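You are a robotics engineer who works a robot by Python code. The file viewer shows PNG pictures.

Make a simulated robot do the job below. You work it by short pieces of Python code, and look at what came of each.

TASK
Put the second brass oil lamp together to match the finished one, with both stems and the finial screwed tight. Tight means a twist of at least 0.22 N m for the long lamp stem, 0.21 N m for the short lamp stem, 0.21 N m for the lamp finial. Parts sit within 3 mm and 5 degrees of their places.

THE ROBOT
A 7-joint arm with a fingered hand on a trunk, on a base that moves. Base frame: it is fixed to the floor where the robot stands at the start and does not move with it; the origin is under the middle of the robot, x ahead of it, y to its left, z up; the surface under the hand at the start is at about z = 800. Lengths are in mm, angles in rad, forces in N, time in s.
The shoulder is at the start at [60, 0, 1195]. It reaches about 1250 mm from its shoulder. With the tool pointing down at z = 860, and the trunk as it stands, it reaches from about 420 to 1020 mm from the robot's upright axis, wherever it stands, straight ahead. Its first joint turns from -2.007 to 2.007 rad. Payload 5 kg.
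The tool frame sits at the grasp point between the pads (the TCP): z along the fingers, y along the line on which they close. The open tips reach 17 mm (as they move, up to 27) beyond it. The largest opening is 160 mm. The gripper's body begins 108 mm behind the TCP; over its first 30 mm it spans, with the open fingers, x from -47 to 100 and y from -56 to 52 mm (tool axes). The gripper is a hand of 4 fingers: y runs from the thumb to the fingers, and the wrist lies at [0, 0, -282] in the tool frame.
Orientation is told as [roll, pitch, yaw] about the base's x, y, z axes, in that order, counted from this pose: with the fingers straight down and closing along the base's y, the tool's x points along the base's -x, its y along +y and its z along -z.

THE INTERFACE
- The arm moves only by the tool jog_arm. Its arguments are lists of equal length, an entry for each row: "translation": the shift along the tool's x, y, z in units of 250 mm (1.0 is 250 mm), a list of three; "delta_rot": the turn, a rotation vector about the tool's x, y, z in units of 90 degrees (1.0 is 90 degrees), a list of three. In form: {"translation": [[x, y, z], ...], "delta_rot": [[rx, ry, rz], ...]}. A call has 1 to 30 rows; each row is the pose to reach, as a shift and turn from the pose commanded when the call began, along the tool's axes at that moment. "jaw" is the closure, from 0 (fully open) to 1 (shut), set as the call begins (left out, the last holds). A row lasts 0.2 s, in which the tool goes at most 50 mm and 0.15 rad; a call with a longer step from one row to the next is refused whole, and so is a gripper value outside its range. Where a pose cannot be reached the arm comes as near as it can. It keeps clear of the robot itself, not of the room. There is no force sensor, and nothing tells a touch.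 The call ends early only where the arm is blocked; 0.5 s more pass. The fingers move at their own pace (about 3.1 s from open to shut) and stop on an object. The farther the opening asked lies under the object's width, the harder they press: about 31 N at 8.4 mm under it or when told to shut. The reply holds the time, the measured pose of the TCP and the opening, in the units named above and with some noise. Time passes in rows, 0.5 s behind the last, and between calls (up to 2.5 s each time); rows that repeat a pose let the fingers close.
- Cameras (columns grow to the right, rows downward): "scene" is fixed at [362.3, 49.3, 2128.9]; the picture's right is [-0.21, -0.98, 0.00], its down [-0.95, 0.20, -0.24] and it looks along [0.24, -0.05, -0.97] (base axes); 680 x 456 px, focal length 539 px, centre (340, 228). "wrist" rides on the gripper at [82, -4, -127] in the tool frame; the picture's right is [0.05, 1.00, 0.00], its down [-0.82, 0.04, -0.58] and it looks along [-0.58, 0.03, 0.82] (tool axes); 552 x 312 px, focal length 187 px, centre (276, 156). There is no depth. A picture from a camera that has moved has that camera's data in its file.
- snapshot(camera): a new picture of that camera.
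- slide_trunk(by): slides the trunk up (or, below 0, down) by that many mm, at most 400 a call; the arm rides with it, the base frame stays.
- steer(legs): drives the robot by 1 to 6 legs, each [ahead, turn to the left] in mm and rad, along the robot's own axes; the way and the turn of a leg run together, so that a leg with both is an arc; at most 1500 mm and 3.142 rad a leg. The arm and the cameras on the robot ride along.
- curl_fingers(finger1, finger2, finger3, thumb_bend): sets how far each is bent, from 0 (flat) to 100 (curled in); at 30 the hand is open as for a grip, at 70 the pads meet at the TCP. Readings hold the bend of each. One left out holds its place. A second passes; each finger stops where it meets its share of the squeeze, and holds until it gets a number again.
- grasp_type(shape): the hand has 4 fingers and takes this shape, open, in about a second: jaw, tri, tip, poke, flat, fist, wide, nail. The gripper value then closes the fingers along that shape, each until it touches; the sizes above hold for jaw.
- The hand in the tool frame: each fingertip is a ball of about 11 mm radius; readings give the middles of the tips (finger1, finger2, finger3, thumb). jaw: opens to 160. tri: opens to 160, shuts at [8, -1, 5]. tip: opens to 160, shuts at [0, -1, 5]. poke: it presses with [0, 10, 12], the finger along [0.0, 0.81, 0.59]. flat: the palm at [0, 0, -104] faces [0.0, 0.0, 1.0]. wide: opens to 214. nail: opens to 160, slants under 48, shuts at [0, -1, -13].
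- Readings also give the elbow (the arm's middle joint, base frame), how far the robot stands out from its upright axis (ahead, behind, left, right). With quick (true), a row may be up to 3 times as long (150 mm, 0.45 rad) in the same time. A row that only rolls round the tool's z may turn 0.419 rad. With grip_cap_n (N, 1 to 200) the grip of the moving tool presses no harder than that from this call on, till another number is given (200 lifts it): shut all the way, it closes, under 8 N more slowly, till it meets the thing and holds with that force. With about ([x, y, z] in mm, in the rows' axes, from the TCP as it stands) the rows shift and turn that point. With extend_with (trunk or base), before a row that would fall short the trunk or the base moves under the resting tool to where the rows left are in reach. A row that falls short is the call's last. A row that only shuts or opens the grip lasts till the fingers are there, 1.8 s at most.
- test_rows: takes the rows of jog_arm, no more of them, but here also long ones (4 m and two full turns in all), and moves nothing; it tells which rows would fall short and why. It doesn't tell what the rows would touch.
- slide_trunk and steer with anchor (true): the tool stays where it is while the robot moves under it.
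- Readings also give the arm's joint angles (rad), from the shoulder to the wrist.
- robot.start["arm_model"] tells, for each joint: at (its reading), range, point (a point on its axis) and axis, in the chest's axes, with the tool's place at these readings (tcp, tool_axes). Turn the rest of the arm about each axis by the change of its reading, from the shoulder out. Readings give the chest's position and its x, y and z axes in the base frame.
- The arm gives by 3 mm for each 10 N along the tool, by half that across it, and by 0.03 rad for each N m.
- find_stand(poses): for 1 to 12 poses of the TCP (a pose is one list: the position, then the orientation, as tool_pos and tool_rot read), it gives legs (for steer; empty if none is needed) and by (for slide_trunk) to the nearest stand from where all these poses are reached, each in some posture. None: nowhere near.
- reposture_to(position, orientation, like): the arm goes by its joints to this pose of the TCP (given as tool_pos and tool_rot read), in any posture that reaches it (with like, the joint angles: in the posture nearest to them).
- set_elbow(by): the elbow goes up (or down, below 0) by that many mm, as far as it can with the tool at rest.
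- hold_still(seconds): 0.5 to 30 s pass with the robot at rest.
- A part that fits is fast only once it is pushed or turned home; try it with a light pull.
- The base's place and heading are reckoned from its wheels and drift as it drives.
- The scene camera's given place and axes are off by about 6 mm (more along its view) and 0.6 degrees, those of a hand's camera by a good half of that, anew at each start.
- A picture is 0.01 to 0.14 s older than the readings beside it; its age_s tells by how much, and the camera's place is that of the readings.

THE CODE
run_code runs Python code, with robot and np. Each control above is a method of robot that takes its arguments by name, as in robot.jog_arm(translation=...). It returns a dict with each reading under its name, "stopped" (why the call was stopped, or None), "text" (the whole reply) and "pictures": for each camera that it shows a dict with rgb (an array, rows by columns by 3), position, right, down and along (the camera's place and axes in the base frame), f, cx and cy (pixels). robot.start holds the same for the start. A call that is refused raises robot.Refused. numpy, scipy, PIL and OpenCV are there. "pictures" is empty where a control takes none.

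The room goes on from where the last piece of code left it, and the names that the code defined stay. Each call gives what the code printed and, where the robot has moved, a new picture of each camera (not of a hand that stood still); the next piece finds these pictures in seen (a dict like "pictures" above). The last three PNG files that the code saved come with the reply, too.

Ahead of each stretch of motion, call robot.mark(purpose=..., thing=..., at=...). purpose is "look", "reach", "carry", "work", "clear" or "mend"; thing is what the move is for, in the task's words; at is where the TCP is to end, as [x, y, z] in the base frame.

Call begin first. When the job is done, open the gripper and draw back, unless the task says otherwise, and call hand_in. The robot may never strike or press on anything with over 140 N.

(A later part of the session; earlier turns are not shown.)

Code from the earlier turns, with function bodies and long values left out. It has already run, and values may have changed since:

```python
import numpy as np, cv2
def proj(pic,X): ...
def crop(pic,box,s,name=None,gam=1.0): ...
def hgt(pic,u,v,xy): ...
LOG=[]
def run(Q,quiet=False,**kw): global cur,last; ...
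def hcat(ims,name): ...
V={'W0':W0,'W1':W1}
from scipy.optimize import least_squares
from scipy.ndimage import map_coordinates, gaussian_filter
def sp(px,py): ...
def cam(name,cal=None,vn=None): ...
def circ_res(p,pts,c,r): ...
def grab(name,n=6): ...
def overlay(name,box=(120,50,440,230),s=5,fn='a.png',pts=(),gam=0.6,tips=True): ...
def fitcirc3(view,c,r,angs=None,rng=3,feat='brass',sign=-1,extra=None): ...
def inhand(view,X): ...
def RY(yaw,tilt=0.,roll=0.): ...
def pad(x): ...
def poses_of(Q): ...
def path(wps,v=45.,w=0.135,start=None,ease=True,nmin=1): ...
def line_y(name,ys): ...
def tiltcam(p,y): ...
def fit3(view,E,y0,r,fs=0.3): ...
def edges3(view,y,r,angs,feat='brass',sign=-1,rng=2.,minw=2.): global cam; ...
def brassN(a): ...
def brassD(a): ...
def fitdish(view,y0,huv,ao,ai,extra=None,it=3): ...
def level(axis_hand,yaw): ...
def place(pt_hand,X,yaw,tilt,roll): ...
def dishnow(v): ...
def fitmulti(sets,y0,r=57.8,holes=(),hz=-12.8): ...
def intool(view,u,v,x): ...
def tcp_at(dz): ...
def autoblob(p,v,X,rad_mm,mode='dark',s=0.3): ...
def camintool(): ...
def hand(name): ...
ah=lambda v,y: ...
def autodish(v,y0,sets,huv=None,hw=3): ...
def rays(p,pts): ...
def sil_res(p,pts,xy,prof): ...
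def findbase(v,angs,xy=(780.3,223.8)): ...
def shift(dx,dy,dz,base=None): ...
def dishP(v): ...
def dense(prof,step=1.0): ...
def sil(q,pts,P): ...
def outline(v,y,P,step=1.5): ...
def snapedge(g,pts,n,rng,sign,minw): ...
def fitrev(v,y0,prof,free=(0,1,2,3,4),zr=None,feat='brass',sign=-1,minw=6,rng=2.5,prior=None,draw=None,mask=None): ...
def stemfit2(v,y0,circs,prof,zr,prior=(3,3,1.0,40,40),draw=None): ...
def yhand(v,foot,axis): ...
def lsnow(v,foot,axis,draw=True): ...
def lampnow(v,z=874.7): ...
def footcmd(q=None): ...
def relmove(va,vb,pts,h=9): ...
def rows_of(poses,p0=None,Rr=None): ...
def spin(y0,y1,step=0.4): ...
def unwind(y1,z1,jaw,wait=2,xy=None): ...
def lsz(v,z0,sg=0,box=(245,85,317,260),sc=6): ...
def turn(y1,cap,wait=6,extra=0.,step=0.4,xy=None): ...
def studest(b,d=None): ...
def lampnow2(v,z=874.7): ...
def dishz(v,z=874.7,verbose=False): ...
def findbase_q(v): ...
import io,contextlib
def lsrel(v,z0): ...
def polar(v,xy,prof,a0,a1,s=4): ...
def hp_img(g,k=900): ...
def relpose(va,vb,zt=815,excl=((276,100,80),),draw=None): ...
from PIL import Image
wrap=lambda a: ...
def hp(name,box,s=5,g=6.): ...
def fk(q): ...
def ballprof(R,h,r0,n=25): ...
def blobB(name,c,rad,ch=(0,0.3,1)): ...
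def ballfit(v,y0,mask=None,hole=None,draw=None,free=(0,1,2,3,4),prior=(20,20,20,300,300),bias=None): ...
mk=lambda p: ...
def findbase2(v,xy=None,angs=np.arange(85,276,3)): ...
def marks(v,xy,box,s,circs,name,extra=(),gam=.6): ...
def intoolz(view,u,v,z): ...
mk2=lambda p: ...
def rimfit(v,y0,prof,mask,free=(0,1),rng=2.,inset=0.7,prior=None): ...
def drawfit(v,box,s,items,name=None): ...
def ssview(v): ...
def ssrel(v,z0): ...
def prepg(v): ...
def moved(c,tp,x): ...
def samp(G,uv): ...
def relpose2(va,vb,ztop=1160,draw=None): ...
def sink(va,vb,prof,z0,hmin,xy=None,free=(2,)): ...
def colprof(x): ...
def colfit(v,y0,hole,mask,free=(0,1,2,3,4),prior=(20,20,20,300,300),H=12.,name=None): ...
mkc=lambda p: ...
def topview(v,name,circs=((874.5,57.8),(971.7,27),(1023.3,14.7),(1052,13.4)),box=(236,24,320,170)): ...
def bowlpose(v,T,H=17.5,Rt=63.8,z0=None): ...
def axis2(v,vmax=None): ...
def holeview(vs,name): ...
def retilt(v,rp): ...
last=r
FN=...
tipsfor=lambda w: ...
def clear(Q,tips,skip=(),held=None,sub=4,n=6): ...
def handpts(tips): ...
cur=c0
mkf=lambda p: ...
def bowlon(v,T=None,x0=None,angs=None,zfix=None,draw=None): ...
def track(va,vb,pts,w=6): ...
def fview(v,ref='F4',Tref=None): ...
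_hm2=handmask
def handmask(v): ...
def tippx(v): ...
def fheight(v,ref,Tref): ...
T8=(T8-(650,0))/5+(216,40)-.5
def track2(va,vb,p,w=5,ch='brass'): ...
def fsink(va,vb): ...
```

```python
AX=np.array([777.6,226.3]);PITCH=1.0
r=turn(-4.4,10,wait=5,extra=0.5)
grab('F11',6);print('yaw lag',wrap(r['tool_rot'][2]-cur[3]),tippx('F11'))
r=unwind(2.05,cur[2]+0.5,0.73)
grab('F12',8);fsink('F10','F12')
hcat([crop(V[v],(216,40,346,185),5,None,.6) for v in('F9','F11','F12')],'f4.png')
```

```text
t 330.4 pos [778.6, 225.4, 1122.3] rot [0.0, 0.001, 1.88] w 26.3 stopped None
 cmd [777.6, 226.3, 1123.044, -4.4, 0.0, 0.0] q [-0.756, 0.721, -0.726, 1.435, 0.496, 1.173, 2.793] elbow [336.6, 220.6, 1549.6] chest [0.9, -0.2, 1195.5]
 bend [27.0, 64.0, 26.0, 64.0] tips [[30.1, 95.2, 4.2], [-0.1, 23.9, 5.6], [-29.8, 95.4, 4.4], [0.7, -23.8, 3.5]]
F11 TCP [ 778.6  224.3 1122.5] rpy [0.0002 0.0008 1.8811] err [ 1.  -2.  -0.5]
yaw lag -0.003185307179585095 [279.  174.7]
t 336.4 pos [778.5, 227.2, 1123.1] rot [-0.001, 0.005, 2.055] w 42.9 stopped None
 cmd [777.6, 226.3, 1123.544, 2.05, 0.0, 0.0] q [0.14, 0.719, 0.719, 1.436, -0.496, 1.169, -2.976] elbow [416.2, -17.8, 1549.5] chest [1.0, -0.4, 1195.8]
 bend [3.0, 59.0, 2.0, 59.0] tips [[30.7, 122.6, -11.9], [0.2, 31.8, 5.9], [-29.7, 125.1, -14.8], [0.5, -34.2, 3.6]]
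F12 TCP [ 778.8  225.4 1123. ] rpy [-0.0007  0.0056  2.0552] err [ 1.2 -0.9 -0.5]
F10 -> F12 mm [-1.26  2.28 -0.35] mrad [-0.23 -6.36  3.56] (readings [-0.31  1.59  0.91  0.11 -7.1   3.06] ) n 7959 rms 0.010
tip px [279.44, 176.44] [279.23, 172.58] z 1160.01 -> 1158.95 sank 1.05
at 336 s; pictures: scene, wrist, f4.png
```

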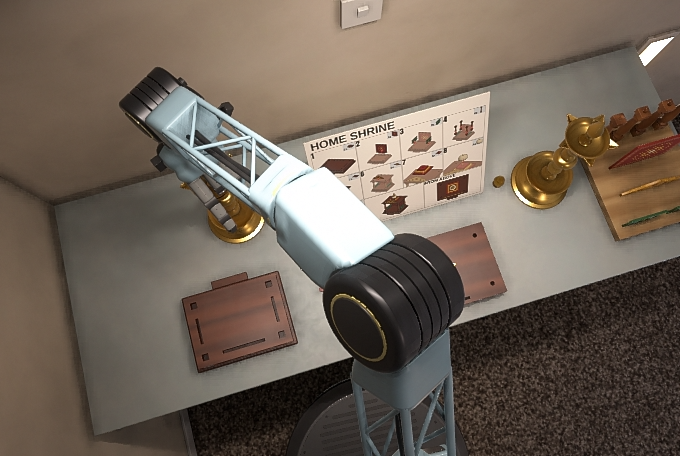

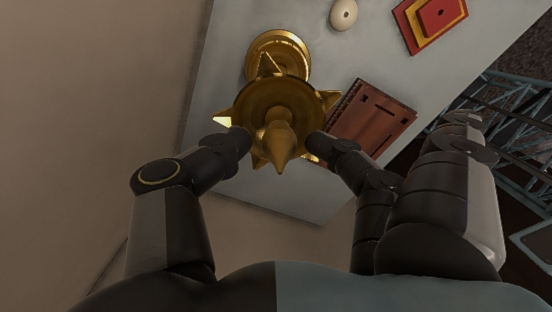

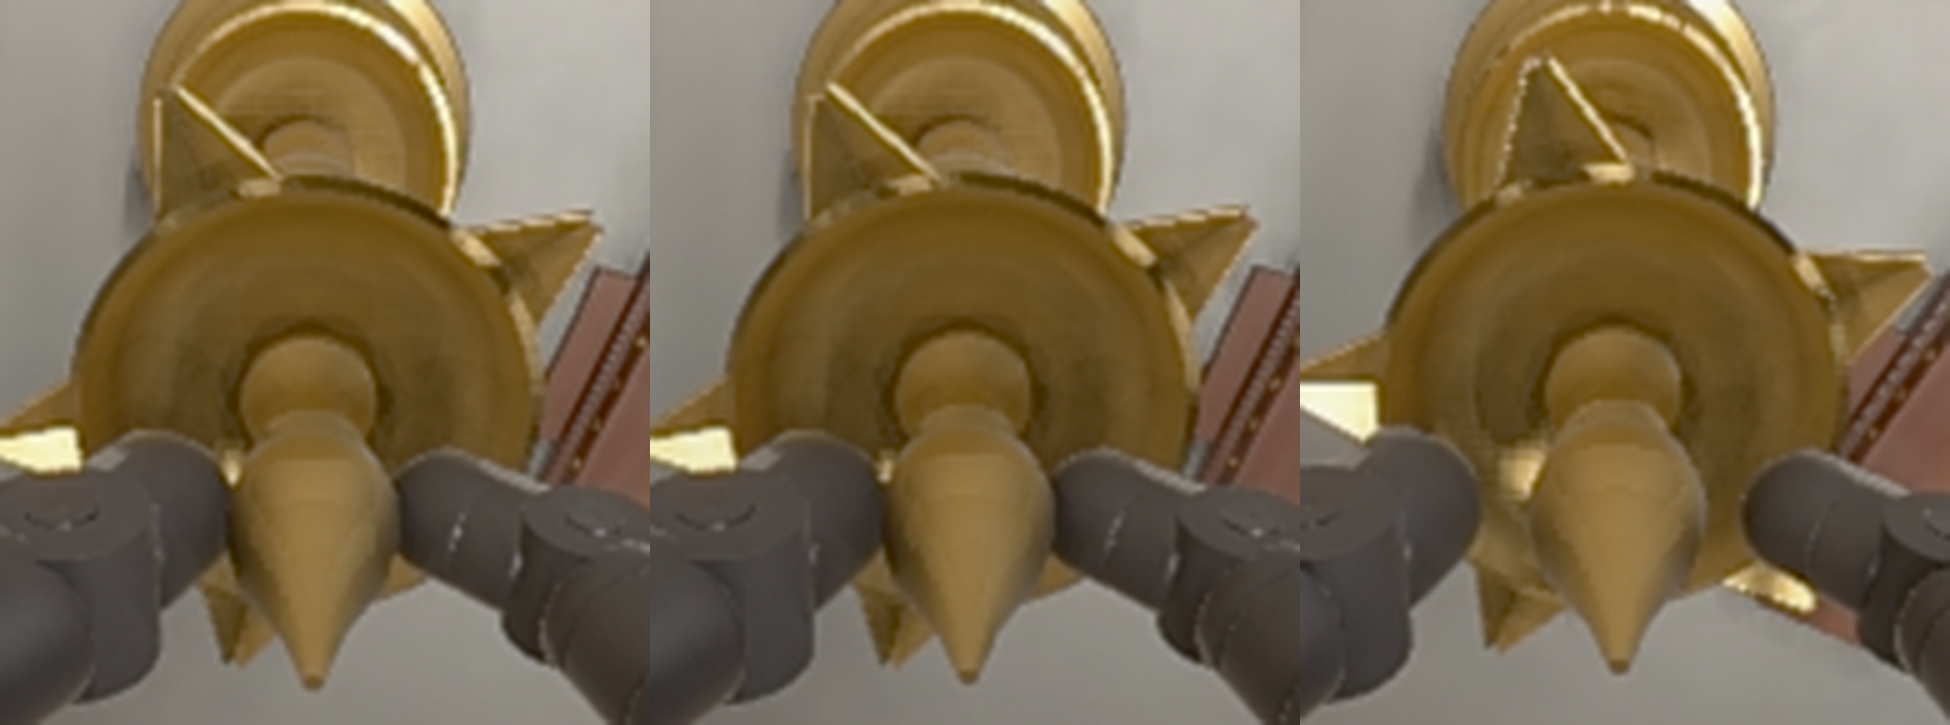

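```python
robot.mark(purpose="work", thing="lamp finial", at=[777.6,226.3,1122.0])
r=turn(-4.4,10,wait=5,extra=0.5)
print('lag',wrap(r['tool_rot'][2]-cur[3]), 'width', r['gripper_width'])
grab('F13')
for k in ('F7','F10','F11','F12','F13'):
    if k in V:
        try: print(k, V[k]['cmd'][3], tippx(k).round(2))
        except Exception as e: print(k,e)
ims=[crop(V[k],(196,96,356,256),4,'tmp.png') for k in ('F11','F13')]
```

```text
t 342.7 pos [777.1, 226.6, 1120.6] rot [0.006, 0.001, 1.879] w 25.0 stopped None
 cmd [777.6, 226.3, 1122.018, -4.4, 0.0, 0.0] q [-0.749, 0.721, -0.714, 1.433, 0.487, 1.175, 2.8] elbow [337.7, 221.1, 1548.8] chest [0.9, -0.1, 1195.2]
 bend [27.0, 64.0, 27.0, 64.0] tips [[29.8, 95.5, 5.6], [0.3, 23.8, 6.8], [-30.2, 95.1, 4.9], [-1.2, -23.8, 3.8]]
lag -0.004185307179586317 width 25.0
F13 TCP [ 778.   224.9 1121.5] rpy [0.0035 0.001  1.8795] err [ 0.4 -1.4 -0.5]
F7 -4.4 [276.5 173.7]
F10 2.05 [279.4 176.4]
F11 -4.4 [279.  174.7]
F12 2.05 [279.2 172.6]
F13 -4.4 [279.  174.2]
at 343 s; pictures: scene, wrist, tmp.png
```

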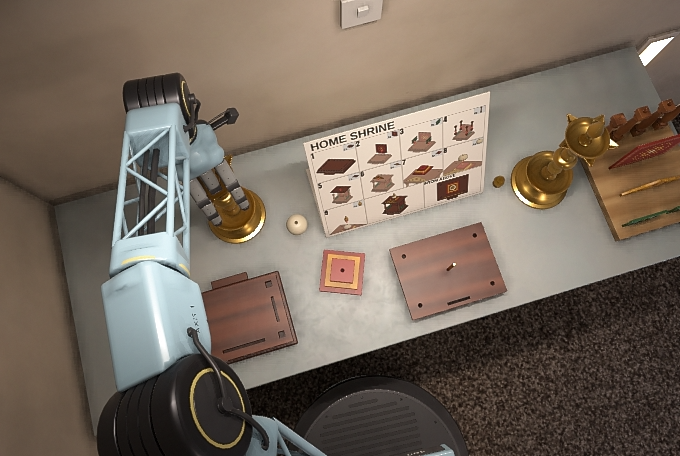

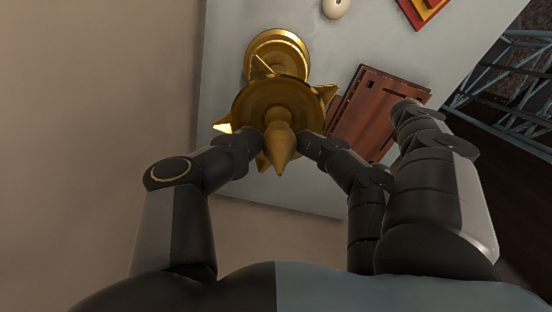

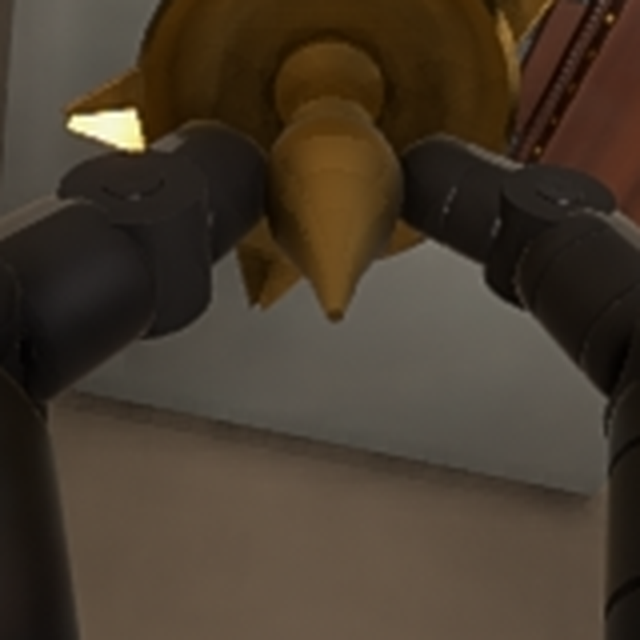

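```python
ims=[crop(V[k],(196,20,356,190),4,'tmp.png') for k in ('F11','F13')]
print(type(ims[0]))
hcat(ims,'cmp.png')
x,cb=relpose2('F11','F13');print(x)
fsink('F11','F13')
```

```text
<class 'PIL.Image.Image'>
F11 -> F13 mm [-0.99  0.65 -1.28] mrad [-3.25  4.07 25.65] (readings [-0.57  0.6  -1.   -1.15  3.09 -1.68] ) n 6943 rms 0.012
[-1.   0.7 -1.3 -3.3  4.1 25.7]
F11 -> F13 mm [-0.99  0.65 -1.28] mrad [-3.25  4.07 25.65] (readings [-0.57  0.6  -1.   -1.15  3.09 -1.68] ) n 6943 rms 0.012
tip px [279.0, 174.69] [279.05, 174.32] z 1160.95 -> 1160.48 sank 0.47
at 343 s; pictures: tmp.png, cmp.png
```

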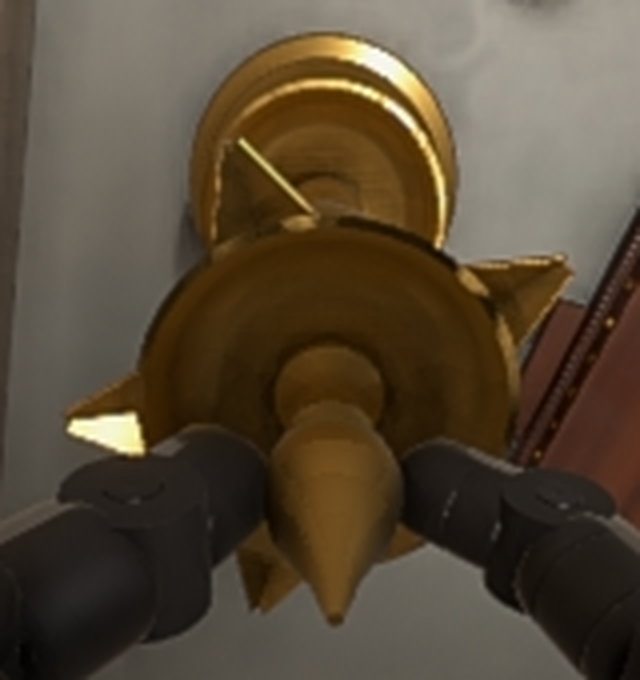

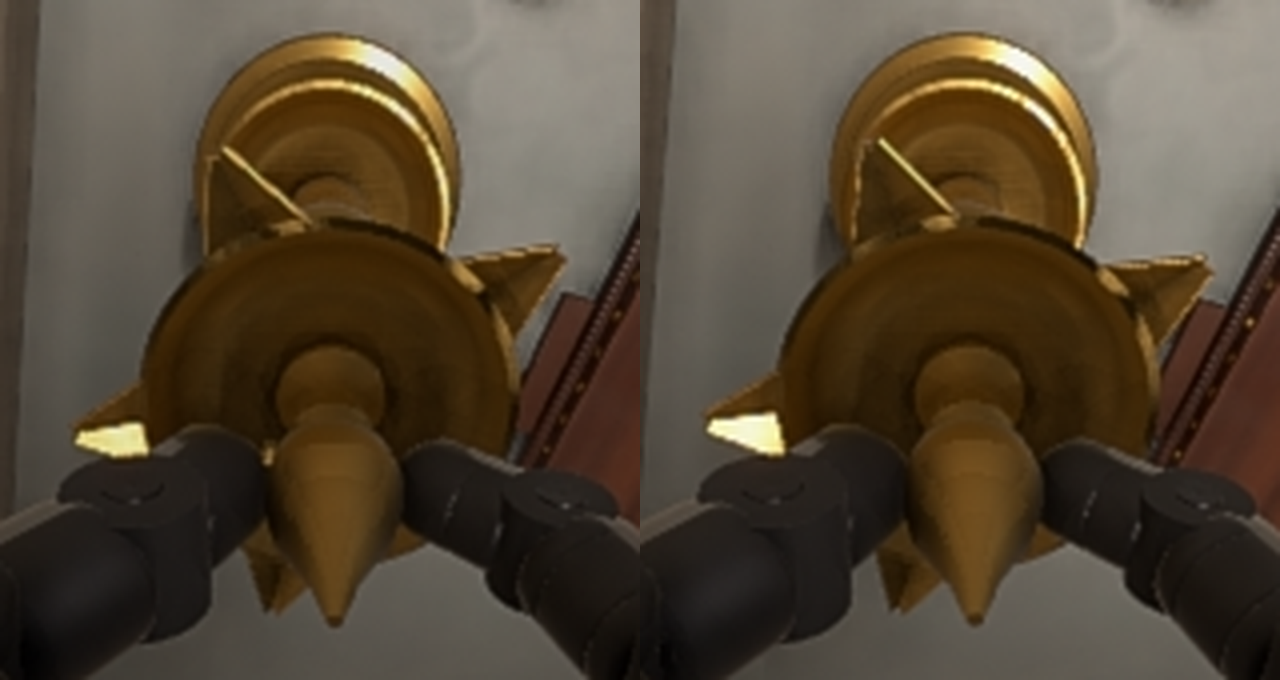

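```python
for k in ['F%d'%i for i in range(1,14)]:
    print(k,np.round(V[k]['cmd'],2),V[k]['r']['tool_rot'],V[k]['r']['gripper_width'])
ims=[Image.fromarray(np.clip(V[k]['rgb'],0,255).astype(np.uint8)).resize((1104,624),Image.BICUBIC) for k in ('F11','F13')]
a=V['F11']['rgb'].astype(float).mean(2);b=V['F13']['rgb'].astype(float).mean(2)
ov=np.stack([a,b,b],2);ov=255*(ov/255)**0.7
Image.fromarray(np.clip(ov,0,255).astype(np.uint8)).resize((1656,936),Image.BICUBIC).save('ov.png')
```

```text
F1 [799.3 369.4 856.5   0.1   0.    0. ] [-0.002, -0.001, 0.1] 57.8
F2 [799.  370.4 856.5   0.1   0.    0. ] [-0.002, -0.001, 0.1] 26.1
F3 [799.  370.4 872.5   0.1   0.    0. ] [-0.002, -0.001, 0.1] 26.1
F4 [ 777.8  225.3 1135.5    2.     0.     0. ] [-0.001, -0.001, 2.052] 26.0
F5 [ 776.9  226.8 1133.     2.     0.     0. ] [0.002, -0.002, 2.048] 26.0
F6 [ 777.   226.5 1127.     2.     0.     0. ] [0.003, -0.002, 2.048] 25.6
F7 [ 776.9  225.7 1123.9   -4.4    0.     0. ] [-0.005, -0.002, 1.879] 26.2
F8 [ 778.   225.3 1125.6    2.     0.     0. ] [0.005, 0.0, 2.052] 44.8
F9 [ 778.   225.3 1124.    -4.4    0.     0. ] [0.003, -0.005, 1.877] 25.2
F10 [ 778.   225.3 1124.6    2.     0.     0. ] [0.005, 0.004, 2.053] 43.8
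F11 [ 777.6  226.3 1123.    -4.4    0.     0. ] [0.0, 0.001, 1.88] 26.3
F12 [ 777.6  226.3 1123.5    2.     0.     0. ] [-0.001, 0.005, 2.055] 42.9
F13 [ 777.6  226.3 1122.    -4.4    0.     0. ] [0.006, 0.001, 1.879] 25.0
at 343 s; pictures: ov.png
```

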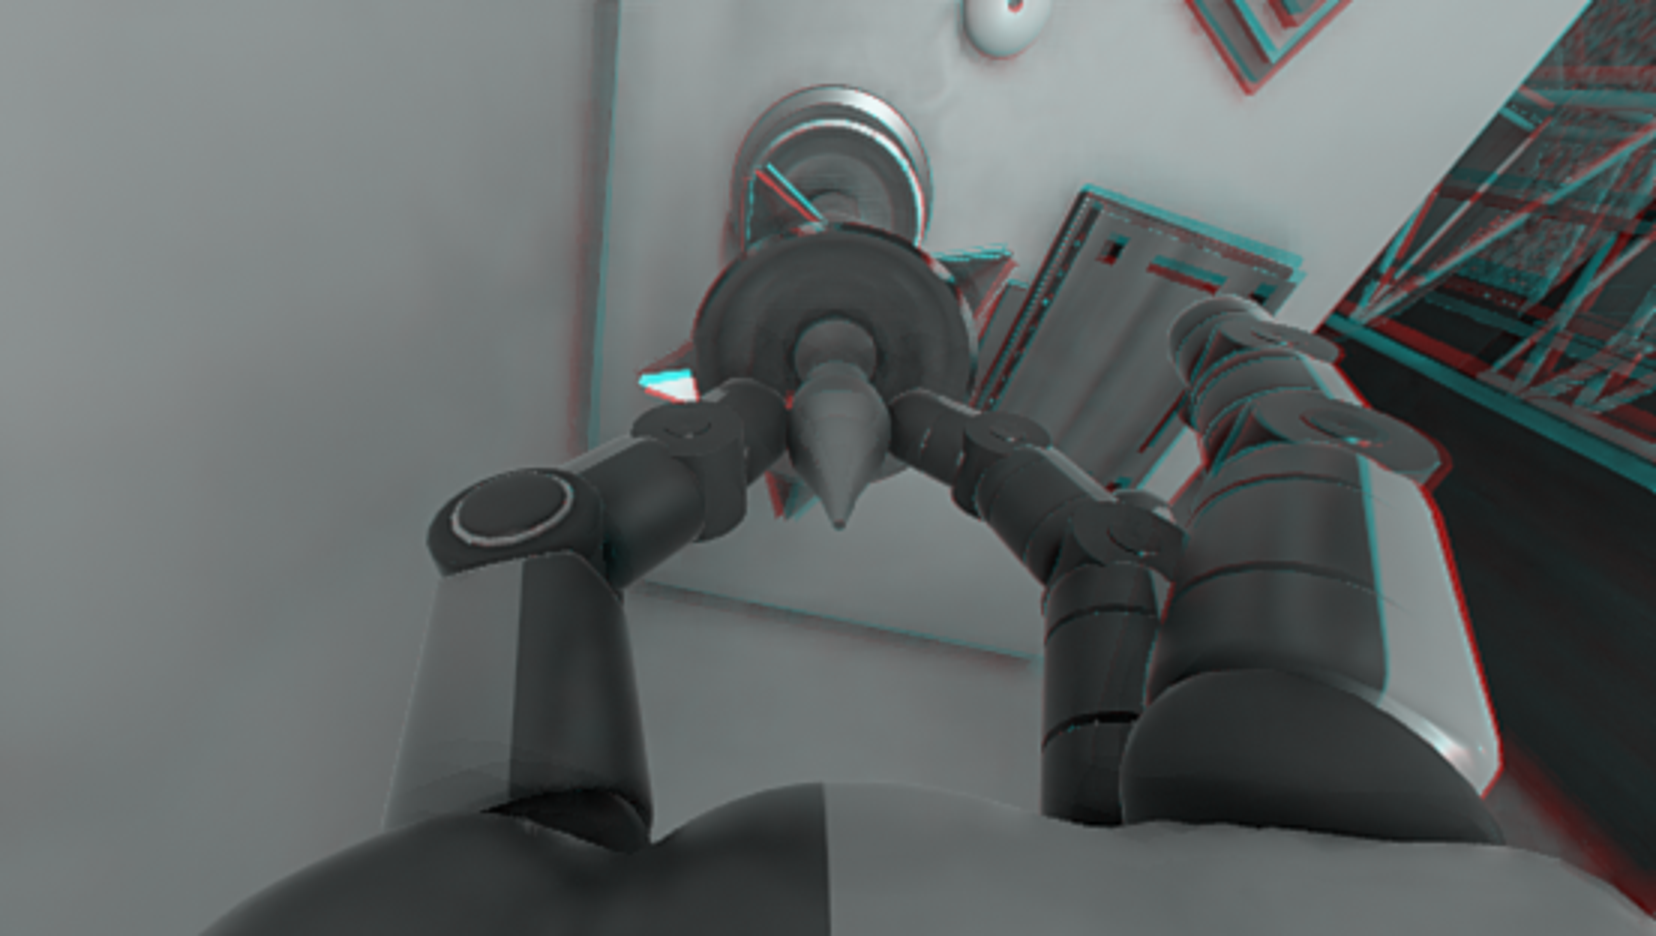

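```python
s=robot.snapshot(camera='wrist');print(s['text'])
grab('F14')
for a,b in (('F13','F14'),('F11','F14'),('F9','F14'),('F7','F14'),('F9','F11'),('F7','F9')):
    relpose2(a,b)
```

```text
taken
F14 TCP [ 778.   224.9 1121.5] rpy [0.0035 0.001  1.8795] err [ 0.4 -1.4 -0.5]
F13 -> F14 mm [-0.    0.    0.01] mrad [-0.   -0.01  0.  ] (readings [0. 0. 0. 0. 0. 0.] ) n 6870 rms 0.001
F11 -> F14 mm [-1.    0.67 -1.27] mrad [-3.29  4.03 25.66] (readings [-0.57  0.6  -1.   -1.15  3.09 -1.68] ) n 6943 rms 0.012
F9 -> F14 mm [ 0.33  1.59 -2.44] mrad [-4.15  1.51 16.74] (readings [ 0.08  2.14 -2.02 -5.11 -0.88  0.36] ) n 6940 rms 0.010
F7 -> F14 mm [ 0.47  0.97 -4.24] mrad [-5.22  7.8   5.64] (readings [ 1.52  1.44 -3.1  -5.23  7.03 -0.26] ) n 6947 rms 0.011
F9 -> F11 mm [ 0.87  0.81 -0.99] mrad [-0.58 -3.57 -8.79] (readings [ 0.65  1.54 -1.02 -3.97 -3.97  2.03] ) n 6940 rms 0.010
F7 -> F9 mm [ 0.41 -0.5  -1.75] mrad [ -1.25   6.66 -11.27] (readings [ 1.44 -0.7  -1.08 -0.12  7.91 -0.6 ] ) n 6947 rms 0.010
at 343 s; pictures: none, as the robot has not moved
```

```python
for k in ('F7','F9','F11','F13','F14','F8','F10','F12'):
    print(k,{a:b for a,b in V[k].items() if a not in('rgb','r','read','cmd','position','right','down','along')}, V[k]['r'].get('clock'), {a:b for a,b in V[k]['read'].items() if a!='text'})
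for i in range(4):
    s=robot.snapshot(camera='wrist');p=s['pictures']['wrist'];print({a:b for a,b in p.items() if a!='rgb'}, [a for a in s])
print(last['text'])
print(list(V.keys()))
for a,b in (('F8','F10'),('F10','F12')): relpose2(a,b)
```

```text
F7 {'f': 186.9, 'cx': 276.0, 'cy': 156.0, 'age_s': 0.109} 307.0 {'stopped': None, 'taken': ''}
F9 {'f': 186.9, 'cx': 276.0, 'cy': 156.0, 'age_s': 0.115} 319.2 {'stopped': None, 'taken': ''}
F11 {'f': 186.9, 'cx': 276.0, 'cy': 156.0, 'age_s': 0.106} 330.4 {'stopped': None, 'taken': ''}
F13 {'f': 186.9, 'cx': 276.0, 'cy': 156.0, 'age_s': 0.112} 342.7 {'stopped': None, 'taken': ''}
F14 {'f': 186.9, 'cx': 276.0, 'cy': 156.0, 'age_s': 0.112} 342.7 {'stopped': None, 'taken': ''}
F8 {'f': 186.9, 'cx': 276.0, 'cy': 156.0, 'age_s': 0.121} 312.8 {'stopped': None, 'taken': ''}
F10 {'f': 186.9, 'cx': 276.0, 'cy': 156.0, 'age_s': 0.093} 325.0 {'stopped': None, 'taken': ''}
F12 {'f': 186.9, 'cx': 276.0, 'cy': 156.0, 'age_s': 0.101} 336.4 {'stopped': None, 'taken': ''}
{'position': array([ 807.3,  148.3, 1249. ]), 'right': array([-0.9, -0.4,  0. ]), 'down': array([-0.3,  0.8,  0.6]), 'along': array([-0.2,  0.5, -0.8]), 'f': 186.9, 'cx': 276.0, 'cy': 156.0, 'age_s': 0.112} ['stopped', 'text', 'taken', 'pictures']
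{'position': array([ 807.3,  148.3, 1249. ]), 'right': array([-0.9, -0.4,  0. ]), 'down': array([-0.3,  0.8,  0.6]), 'along': array([-0.2,  0.5, -0.8]), 'f': 186.9, 'cx': 276.0, 'cy': 156.0, 'age_s': 0.112} ['stopped', 'text', 'taken', 'pictures']
{'position': array([ 807.3,  148.3, 1249. ]), 'right': array([-0.9, -0.4,  0. ]), 'down': array([-0.3,  0.8,  0.6]), 'along': array([-0.2,  0.5, -0.8]), 'f': 186.9, 'cx': 276.0, 'cy': 156.0, 'age_s': 0.112} ['stopped', 'text', 'taken', 'pictures']
{'position': array([ 807.3,  148.3, 1249. ]), 'right': array([-0.9, -0.4,  0. ]), 'down': array([-0.3,  0.8,  0.6]), 'along': array([-0.2,  0.5, -0.8]), 'f': 186.9, 'cx': 276.0, 'cy': 156.0, 'age_s': 0.112} ['stopped', 'text', 'taken', 'pictures']
clock: 342.7
tool_pos: [777.1, 226.6, 1120.6]
tool_rot: [0.006, 0.001, 1.879]
gripper_width: 25.0
shape: tip
bend: [27.0, 64.0, 27.0, 64.0]
fingertips: [[29.8, 95.5, 5.6], [0.3, 23.8, 6.8], [-30.2, 95.1, 4.9], [-1.2, -23.8, 3.8]]
joint angles: [-0.749, 0.721, -0.714, 1.433, 0.487, 1.175, 2.8]
elbow: [337.7, 221.1, 1548.8]
joints allow a turn about the tool's z of: [0.524, -6.283]
trunk travel left (down, up): [-550.0, 440.0]
robot x, y, heading: [0.5, 1.3, 0.003]
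stands out: [857.0, 310.0, 350.0, 350.0]
chest position: [0.9, -0.1, 1195.2]
chest axes: [[1.0, 0.0, -0.0001], [0.0, 1.0, -0.0004], [0.0001, 0.0004, 1.0]]
['W0', 'W1', 'A', 'B', 'C', 'S0', 'S1', 'S2', 'S3', 'D', 'E', 'F', 'G0', 'G1', 'G2', 'G3', 'H1', 'H2', 'H3', 'H4', 'I1', 'I2', 'I3', 'J1', 'J2', 'S4', 'K1', 'S5', 'L1', 'L2', 'L3', 'M1', 'M2', 'N1', 'S6', 'S7', 'N2', 'N3', 'N4', 'P1', 'P2', 'P3', 'P4', 'P5', 'P6', 'Q1', 'S8', 'Q2', 'Q3', 'R1', 'R2', 'R3', 'R4', 'R5', 'R6', 'T1', 'T2', 'T3', 'T4', 'T5', 'T6', 'T7', 'T8', 'T9', 'T10', 'S9', 'T11', 'U0', 'S10', 'U1', 'U2', 'V1', 'V2', '_t', 'V3', 'V4', 'V5', 'V6', 'V7', 'V8', 'X1', 'X2', 'X3', 'X4', 'X5', 'X6', 'X7', 'X8', 'X9', 'X10', '_c', 'X11', 'X12', 'X13', 'X14', 'X15', 'X16', 'X17', 'Y1', 'Y2', 'Y3', 'Y4', 'Y5', 'Y6', 'Y7', 'Y8', 'Y9', 'Y10', 'Y11', 'Y12', 'Y13', 'Y14', 'S11', 'Y15', 'Z1', 'Z2', 'Z3', 'Z4', 'Z5', 'Z6', 'Z7', 'Z8', 'Z9', 'Z10', 'Z11', 'Z12', 'F1', 'F2', 'F3', 'F4', 'F5', 'F6', 'F7', 'F8', 'F9', 'F10', 'F11', 'F12', 'F13', 'F14']
F8 -> F10 mm [ 0.17 -0.03 -1.16] mrad [-0.59 -0.74 -1.44] (readings [-0.31 -0.2  -2.16 -1.88 -0.61  1.32] ) n 7862 rms 0.006
F10 -> F12 mm [-1.26  2.28 -0.35] mrad [-0.23 -6.36  3.56] (readings [-0.31  1.59  0.91  0.11 -7.1   3.06] ) n 7959 rms 0.010
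at 343 s; pictures: none, as the robot has not moved
```

```python
T11=np.array([(251.5,57),(337.2,83.7),(214.7,130),(264,173)])-0.5
T13=np.array([(255.5,54.5),(339.2,86.2),(212.3,123.7),(260.5,173)])-0.5
print(bowlon('F11',T11));print(bowlon('F13',T13))
ims=[crop(V[k],(196,20,356,190),3,None) for k in ('F7','F9','F11','F13')]
hcat(ims,'cmp.png')
# history of the other threads' turns
for c,r in LOG:
    if abs(c[3]+4.4)<0.5 or (c[2]>1000 and abs(c[0]-778)<4 and r['gripper_width']<32):
        print(r['clock'],np.round(c,2).tolist(),r['tool_pos'],r['tool_rot'],r['gripper_width'],'lag %.3f'%wrap(r['tool_rot'][2]-c[3]))
```

```text
F11 spouts [778.11, 223.73, 1086.68, 23.05] rms 0.59 in hand [0.36, 0.6, 35.86]
[ 778.1  223.7 1086.7   23.1]
F13 spouts [778.36, 223.4, 1086.43, 19.12] rms 0.29 in hand [1.5, -0.01, 35.1]
[ 778.4  223.4 1086.4   19.1]
82.5 [780.5, 223.8, 1004.0, 1.95, 0.0, 0.0] [780.1, 223.3, 1002.6] [0.001, 0.003, 1.946] 16.4 lag -0.004
97.2 [780.7, 227.43, 939.05, -4.26, 0.0, 0.0] [780.8, 226.6, 939.9] [0.004, 0.002, 2.022] 15.5 lag -0.001
109.6 [781.3, 225.5, 917.93, -4.4, 0.0, 0.0] [779.9, 223.9, 918.3] [-0.002, -0.003, 1.879] 27.6 lag -0.004
121.6 [781.5, 225.5, 915.86, -4.4, 0.0, 0.0] [780.8, 224.1, 914.9] [-0.001, 0.005, 1.876] 28.7 lag -0.007
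133.5 [781.2, 225.5, 915.31, -4.4, 0.0, 0.0] [779.7, 224.8, 915.2] [-0.002, -0.006, 1.883] 29.7 lag -0.000
144.9 [781.2, 225.5, 914.06, -4.4, 0.0, 0.0] [779.5, 228.0, 913.0] [-0.002, -0.001, 1.881] 28.7 lag -0.002
146.9 [781.2, 225.5, 914.06, -4.4, 0.0, 0.0] [780.0, 223.9, 913.5] [0.004, 0.002, 1.883] 45.6 lag -0.000
152.5 [781.2, 225.5, 914.5, -4.2, 0.0, 0.0] [782.8, 219.0, 916.7] [0.004, 0.012, 2.096] 27.3 lag 0.013
154.7 [781.2, 225.5, 914.5, -4.2, 0.0, 0.0] [781.0, 225.6, 914.6] [-0.003, -0.001, 2.082] 61.5 lag -0.001
184.4 [777.54, 224.09, 1042.72, 2.05, 0.02, 0.02] [778.0, 222.9, 1040.1] [0.021, -0.017, 2.049] 25.4 lag -0.001
185.3 [776.54, 224.44, 1037.22, 2.05, 0.02, 0.02] [775.1, 225.9, 1036.4] [0.021, -0.018, 2.047] 25.4 lag -0.003
186.4 [777.09, 223.44, 1033.72, 2.05, 0.02, 0.02] [776.2, 222.6, 1032.4] [0.021, -0.018, 2.047] 25.4 lag -0.003
191.0 [777.49, 223.93, 1030.67, -4.4, 0.0, 0.0] [776.2, 223.9, 1031.4] [0.002, -0.004, 1.874] 23.7 lag -0.009
203.0 [777.9, 224.3, 1028.96, -4.4, 0.0, 0.0] [777.5, 223.9, 1030.0] [0.001, 0.004, 1.877] 23.9 lag -0.006
214.8 [777.9, 224.3, 1027.73, -4.4, 0.0, 0.0] [776.9, 224.9, 1026.5] [0.004, -0.002, 1.879] 24.3 lag -0.004
226.4 [777.9, 224.3, 1026.6, -4.4, 0.0, 0.0] [776.0, 224.6, 1025.3] [-0.001, 0.0, 1.878] 25.0 lag -0.005
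236.7 [777.9, 224.3, 1026.09, -1.1, 0.0, 0.0] [778.4, 223.1, 1024.1] [-0.001, 0.004, -1.097] 25.0 lag 0.003
238.6 [777.9, 224.3, 1024.59, -1.7, 0.0, 0.0] [776.8, 223.3, 1022.8] [-0.001, 0.003, -1.689] 23.6 lag 0.011
301.0 [777.77, 225.34, 1135.5, 2.05, 0.0, 0.0] [778.2, 223.7, 1135.3] [-0.001, -0.001, 2.052] 26.0 lag 0.002
301.7 [776.87, 226.84, 1133.0, 2.05, 0.0, 0.0] [775.9, 226.5, 1132.0] [0.002, -0.002, 2.048] 26.0 lag -0.002
302.5 [777.02, 226.49, 1127.0, 2.05, 0.0, 0.0] [776.4, 224.7, 1126.5] [0.003, -0.002, 2.048] 25.6 lag -0.002
307.0 [776.9, 225.68, 1123.87, -4.4, 0.0, 0.0] [776.2, 224.7, 1125.2] [-0.005, -0.002, 1.879] 26.2 lag -0.004
319.2 [778.0, 225.3, 1123.97, -4.4, 0.0, 0.0] [777.0, 223.9, 1123.5] [0.003, -0.005, 1.877] 25.2 lag -0.006
330.4 [777.6, 226.3, 1123.04, -4.4, 0.0, 0.0] [778.6, 225.4, 1122.3] [0.0, 0.001, 1.88] 26.3 lag -0.003
342.7 [777.6, 226.3, 1122.02, -4.4, 0.0, 0.0] [777.1, 226.6, 1120.6] [0.006, 0.001, 1.879] 25.0 lag -0.004
at 343 s; pictures: cmp.png
```

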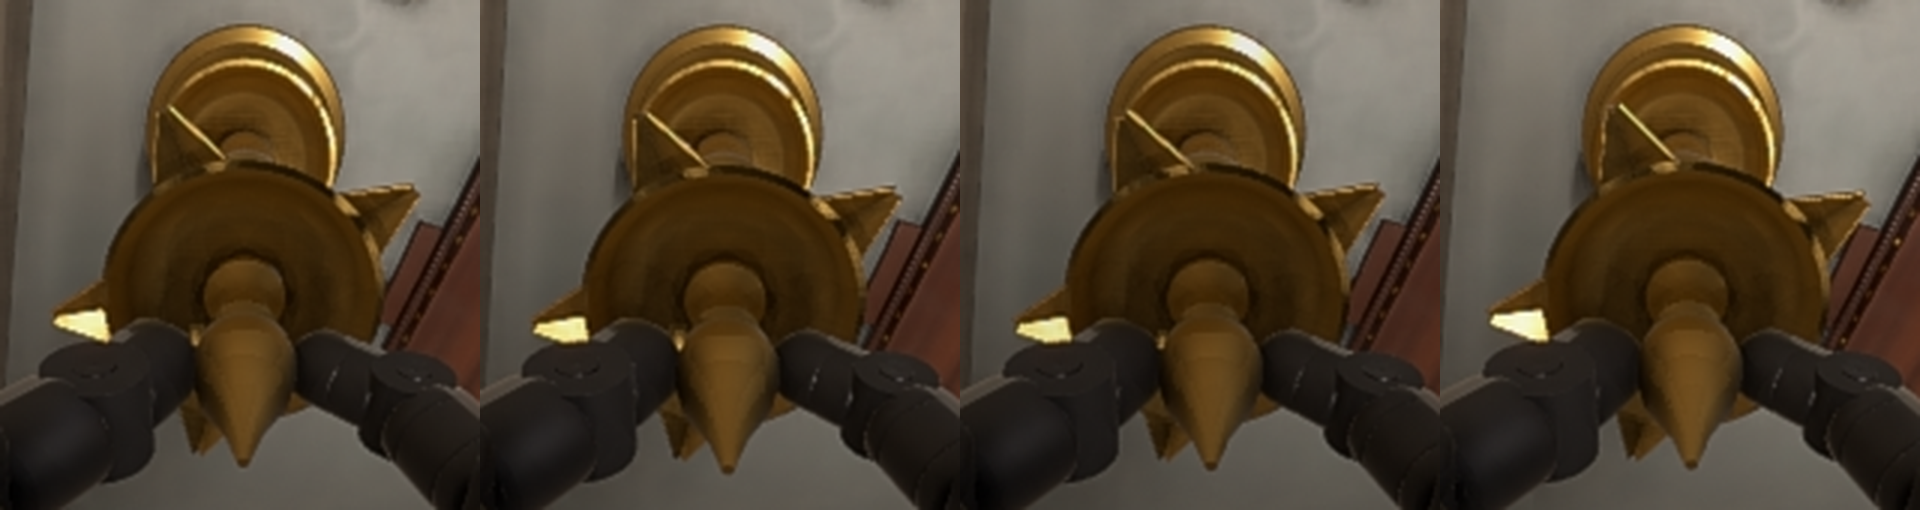

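```python
robot.mark(purpose="work", thing="lamp finial", at=[777.6,226.0,1122.5])
AX=np.array([777.6,226.0])
r=unwind(1.0,cur[2]+0.5,0.73)
grab('F15')
print(tippx('F15'), tippx('F12'))
with contextlib.redirect_stdout(io.StringIO()): b=findbase2('F15')
print('base',b)
hcat([crop(V[k],(196,20,356,190),4,None) for k in ('F12','F15')],'cmp.png')
```

```text
t 347.9 pos [777.3, 226.7, 1120.6] rot [-0.001, 0.002, 1.008] w 43.1 stopped None
 cmd [777.6, 226.0, 1122.518, 1.0, 0.0, 0.0] q [0.003, 0.66, 0.482, 1.435, -0.321, 1.126, -2.047] elbow [397.4, 18.6, 1567.9] chest [1.2, -0.1, 1195.7]
 bend [1.0, 59.0, 2.0, 59.0] tips [[30.0, 124.9, -14.0], [-0.1, 32.2, 5.2], [-29.7, 125.0, -15.1], [0.4, -34.2, 4.1]]
F15 TCP [ 778.2  224.2 1123.1] rpy [-0.001   0.0015  1.0071] err [ 0.6 -1.8  0.6]
[279.8 173.7] [279.2 172.6]
base [778.  224.3]
at 348 s; pictures: scene, wrist, cmp.png
```

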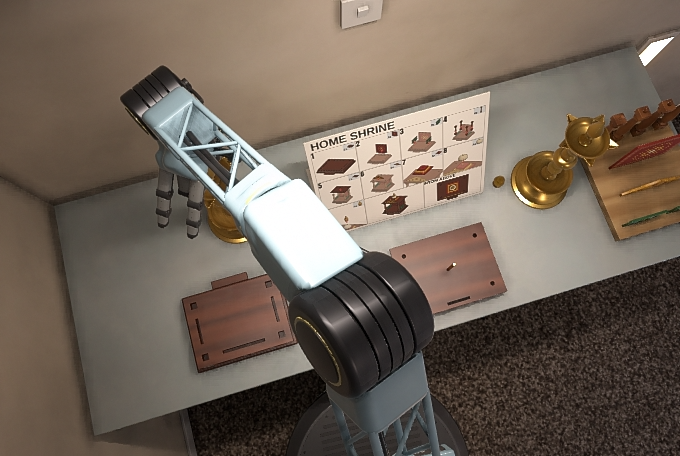

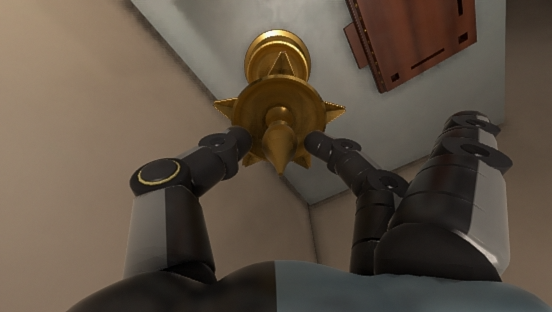

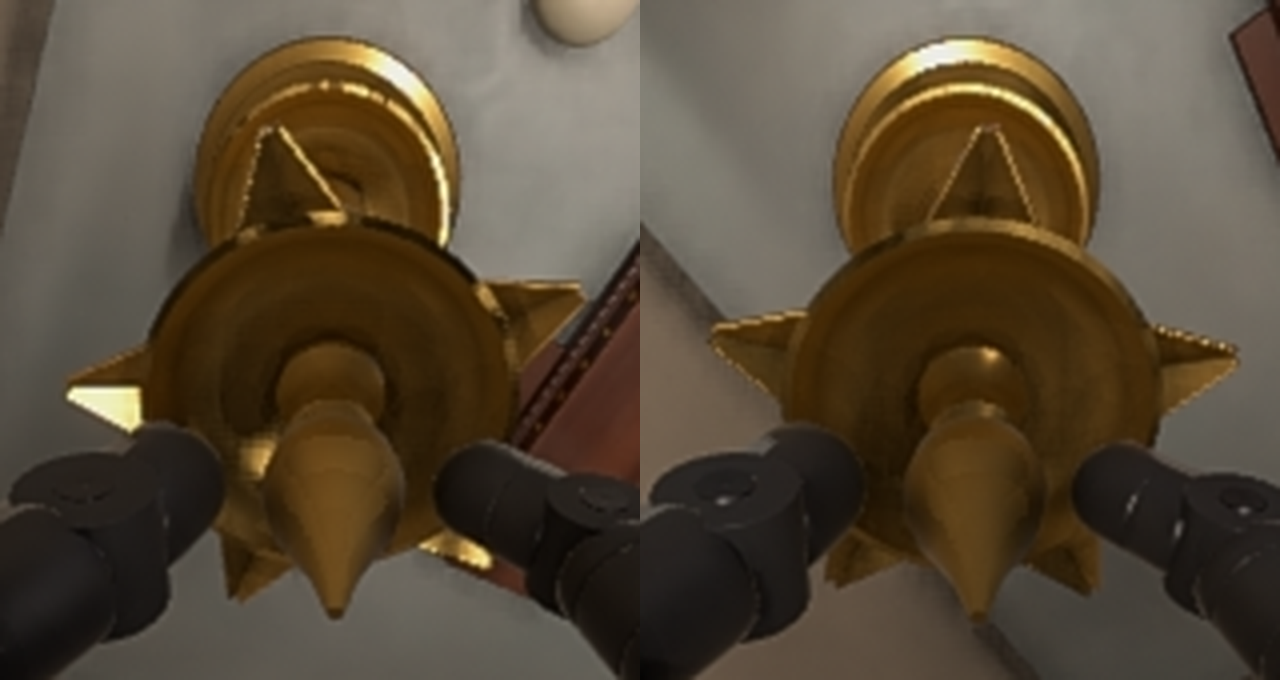

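```python
robot.mark(purpose="work", thing="lamp finial", at=[777.6,226.0,1121.7])
r=turn(-0.9,10,wait=5,extra=0.5,step=0.33)
print('lag',wrap(r['tool_rot'][2]-cur[3]), 'width', r['gripper_width'])
grab('F16')
print(tippx('F16'))
hcat([crop(V[k],(196,20,356,190),4,None) for k in ('F15','F16')],'cmp.png')
```

```text
t 351.6 pos [776.3, 225.5, 1120.0] rot [-0.001, 0.004, -0.901] w 26.1 stopped None
 cmd [777.6, 226.0, 1121.715, -0.9, 0.0, 0.0] q [-0.26, 0.614, 0.066, 1.44, -0.037, 1.089, -0.34] elbow [373.0, 87.4, 1577.4] chest [1.0, -0.3, 1195.7]
 bend [22.0, 64.0, 27.0, 63.0] tips [[29.3, 101.2, 1.6], [-0.3, 22.1, 5.9], [-30.5, 94.7, 3.7], [-0.3, -24.8, 3.2]]
lag -0.001000000000000334 width 26.1
F16 TCP [ 777.3  225.  1120.9] rpy [ 0.0016  0.0062 -0.9008] err [-0.3 -1.  -0.8]
[278.6 178.1]
at 352 s; pictures: scene, wrist, cmp.png
```

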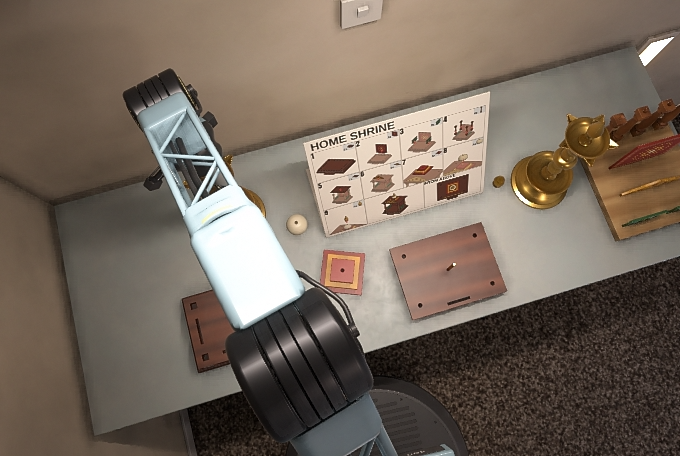

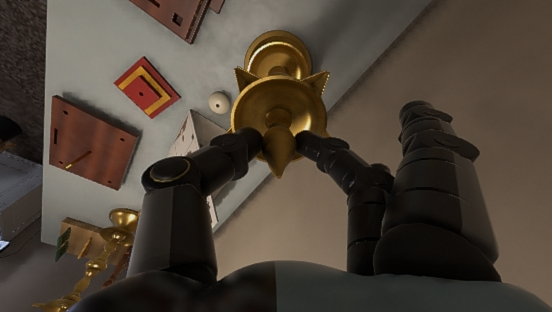

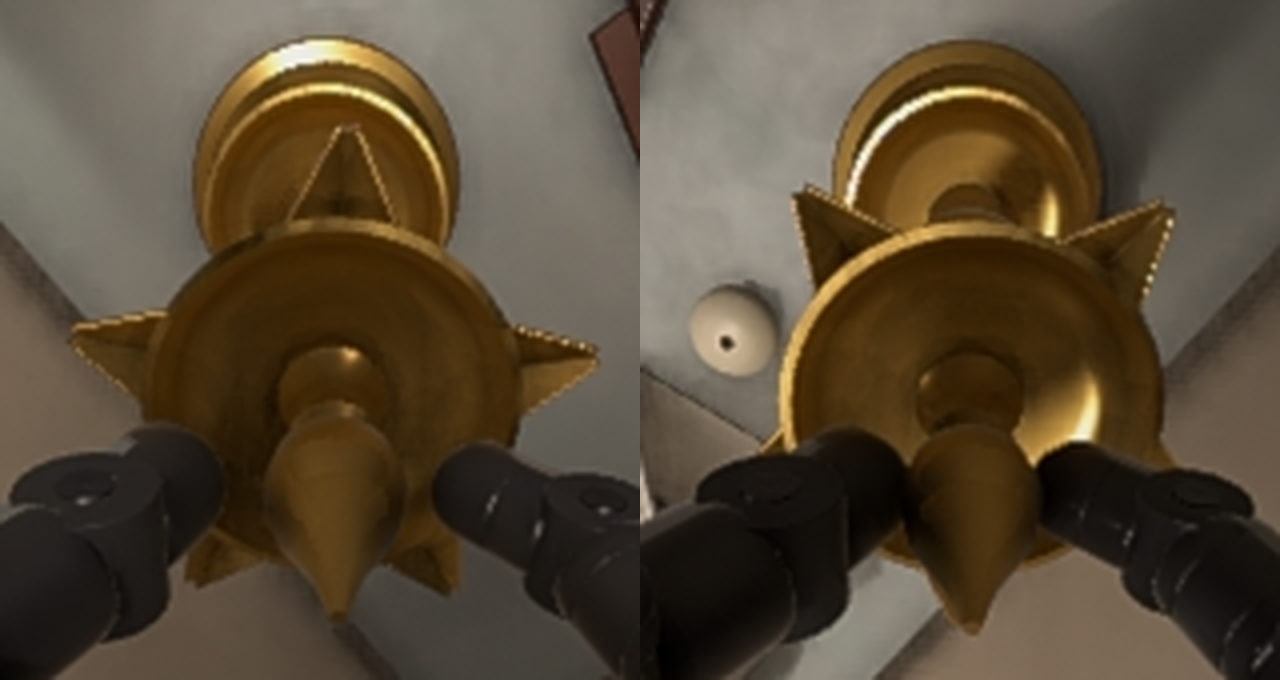

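```python
T15=np.array([(282.75,51.25),(213.5,103.75),(345.5,108.75),(243.5,165.5),(309.25,168)])-0.5
T16=np.array([(236,67),(328,70.75)])-0.5
x15=bowlon('F15',T15);x16=bowlon('F16',T16,zfix=x15[2])
with contextlib.redirect_stdout(io.StringIO()): b=findbase2('F16')
print('base',b)
for k in ('F9','F11','F13','F15','F16'):
    print(k,tippx(k).round(2),V[k]['r']['fingertips'],V[k]['r']['tool_pos'],np.round(V[k]['cmd'][:3],1))
hcat([crop(V[k],(236,90,326,190),6,None,0.6) for k in ('F13','F15','F16')],'cmp.png')
```

```text
F15 spouts [777.44, 223.81, 1087.24, 21.85] rms 0.17 in hand [0.68, 0.43, 35.83]
F16 spouts [777.46, 226.17, 1087.24, 20.69] rms 0.04 in hand [0.6, 0.82, 33.66]
base [777.8 226.1]
F9 [278.2 176.1] [[30.0, 96.5, 4.7], [-0.3, 22.1, 5.9], [-30.1, 94.8, 3.3], [-0.2, -24.1, 4.0]] [777.0, 223.9, 1123.5] [ 778.   225.3 1124. ]
F11 [279.  174.7] [[30.1, 95.2, 4.2], [-0.1, 23.9, 5.6], [-29.8, 95.4, 4.4], [0.7, -23.8, 3.5]] [778.6, 225.4, 1122.3] [ 777.6  226.3 1123. ]
F13 [279.  174.2] [[29.8, 95.5, 5.6], [0.3, 23.8, 6.8], [-30.2, 95.1, 4.9], [-1.2, -23.8, 3.8]] [777.1, 226.6, 1120.6] [ 777.6  226.3 1122. ]
F15 [279.8 173.7] [[30.0, 124.9, -14.0], [-0.1, 32.2, 5.2], [-29.7, 125.0, -15.1], [0.4, -34.2, 4.1]] [777.3, 226.7, 1120.6] [ 777.6  226.  1122.5]
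F16 [278.6 178.1] [[29.3, 101.2, 1.6], [-0.3, 22.1, 5.9], [-30.5, 94.7, 3.7], [-0.3, -24.8, 3.2]] [776.3, 225.5, 1120.0] [ 777.6  226.  1121.7]
at 352 s; pictures: cmp.png
```

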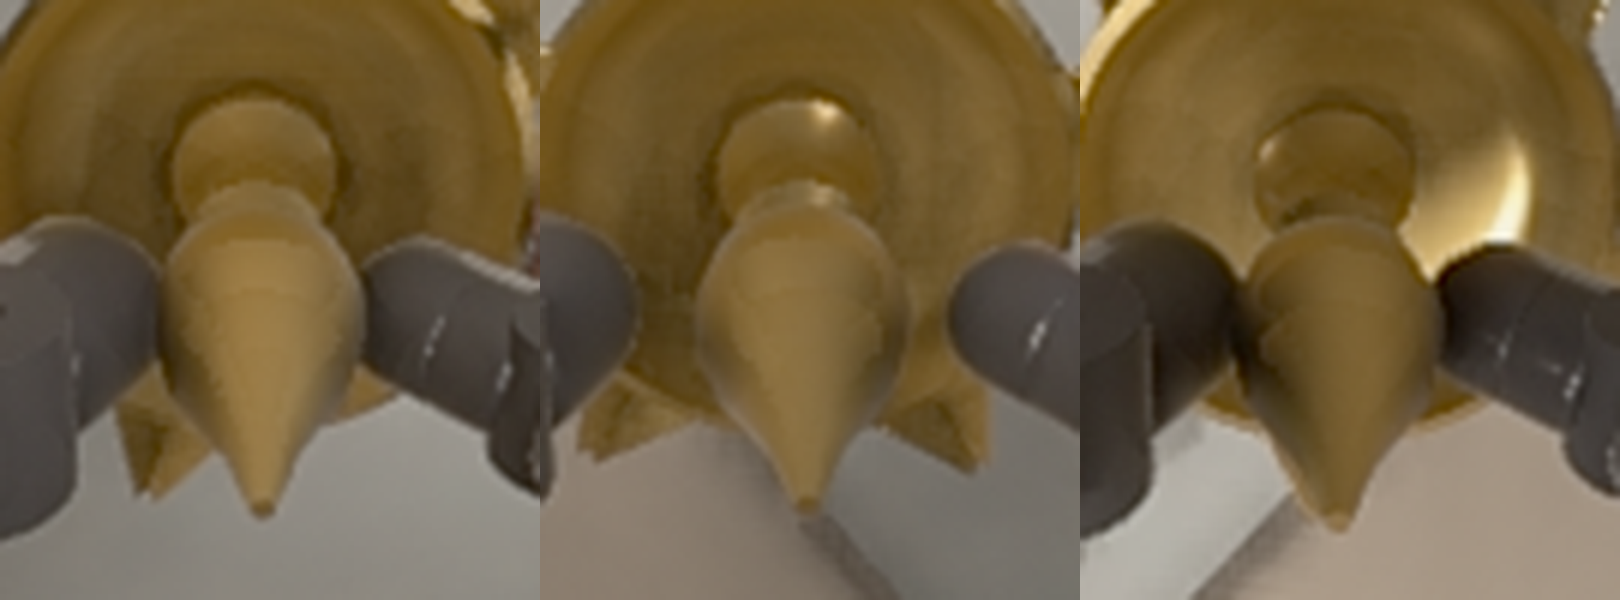

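```python
robot.mark(purpose="work", thing="lamp finial", at=[777.6,226.0,1120.7])
c=list(cur);x,y,z,yaw=c[:4]
Q=[c]*4+[[x,y,z-dz,yaw-a,0,0] for dz,a in((0.5,0.1),(0.9,0.27),(1.0,0.45),(1.0,0.6))]
r=run(Q,jaw=1.0,grip_cap_n=200)
print('lag',wrap(r['tool_rot'][2]-cur[3]), 'width', r['gripper_width'])
grab('F17')
with contextlib.redirect_stdout(io.StringIO()): b=findbase2('F17')
print('base',b)
hcat([crop(V[k],(196,20,356,190),4,None,0.7) for k in ('F16','F17')],'cmp.png')
```

```text
t 353.6 pos [776.3, 226.3, 1119.5] rot [0.0, 0.005, -1.492] w 24.6 stopped None
 cmd [777.6, 226.0, 1120.715, -1.5, 0.0, 0.0] q [-0.344, 0.614, -0.063, 1.443, 0.047, 1.084, 0.192] elbow [366.4, 104.8, 1577.4] chest [1.0, -0.0, 1195.7]
 bend [26.0, 65.0, 26.0, 64.0] tips [[29.4, 95.3, 3.7], [-0.1, 21.0, 5.9], [-30.5, 94.7, 3.7], [-0.1, -22.3, 2.8]]
lag 0.007999999999999563 width 24.6
F17 TCP [ 775.7  225.6 1119.5] rpy [-0.0002  0.0058 -1.4923] err [-1.9 -0.4 -1.2]
base [776.2 225.9]
at 354 s; pictures: scene, wrist, cmp.png
```

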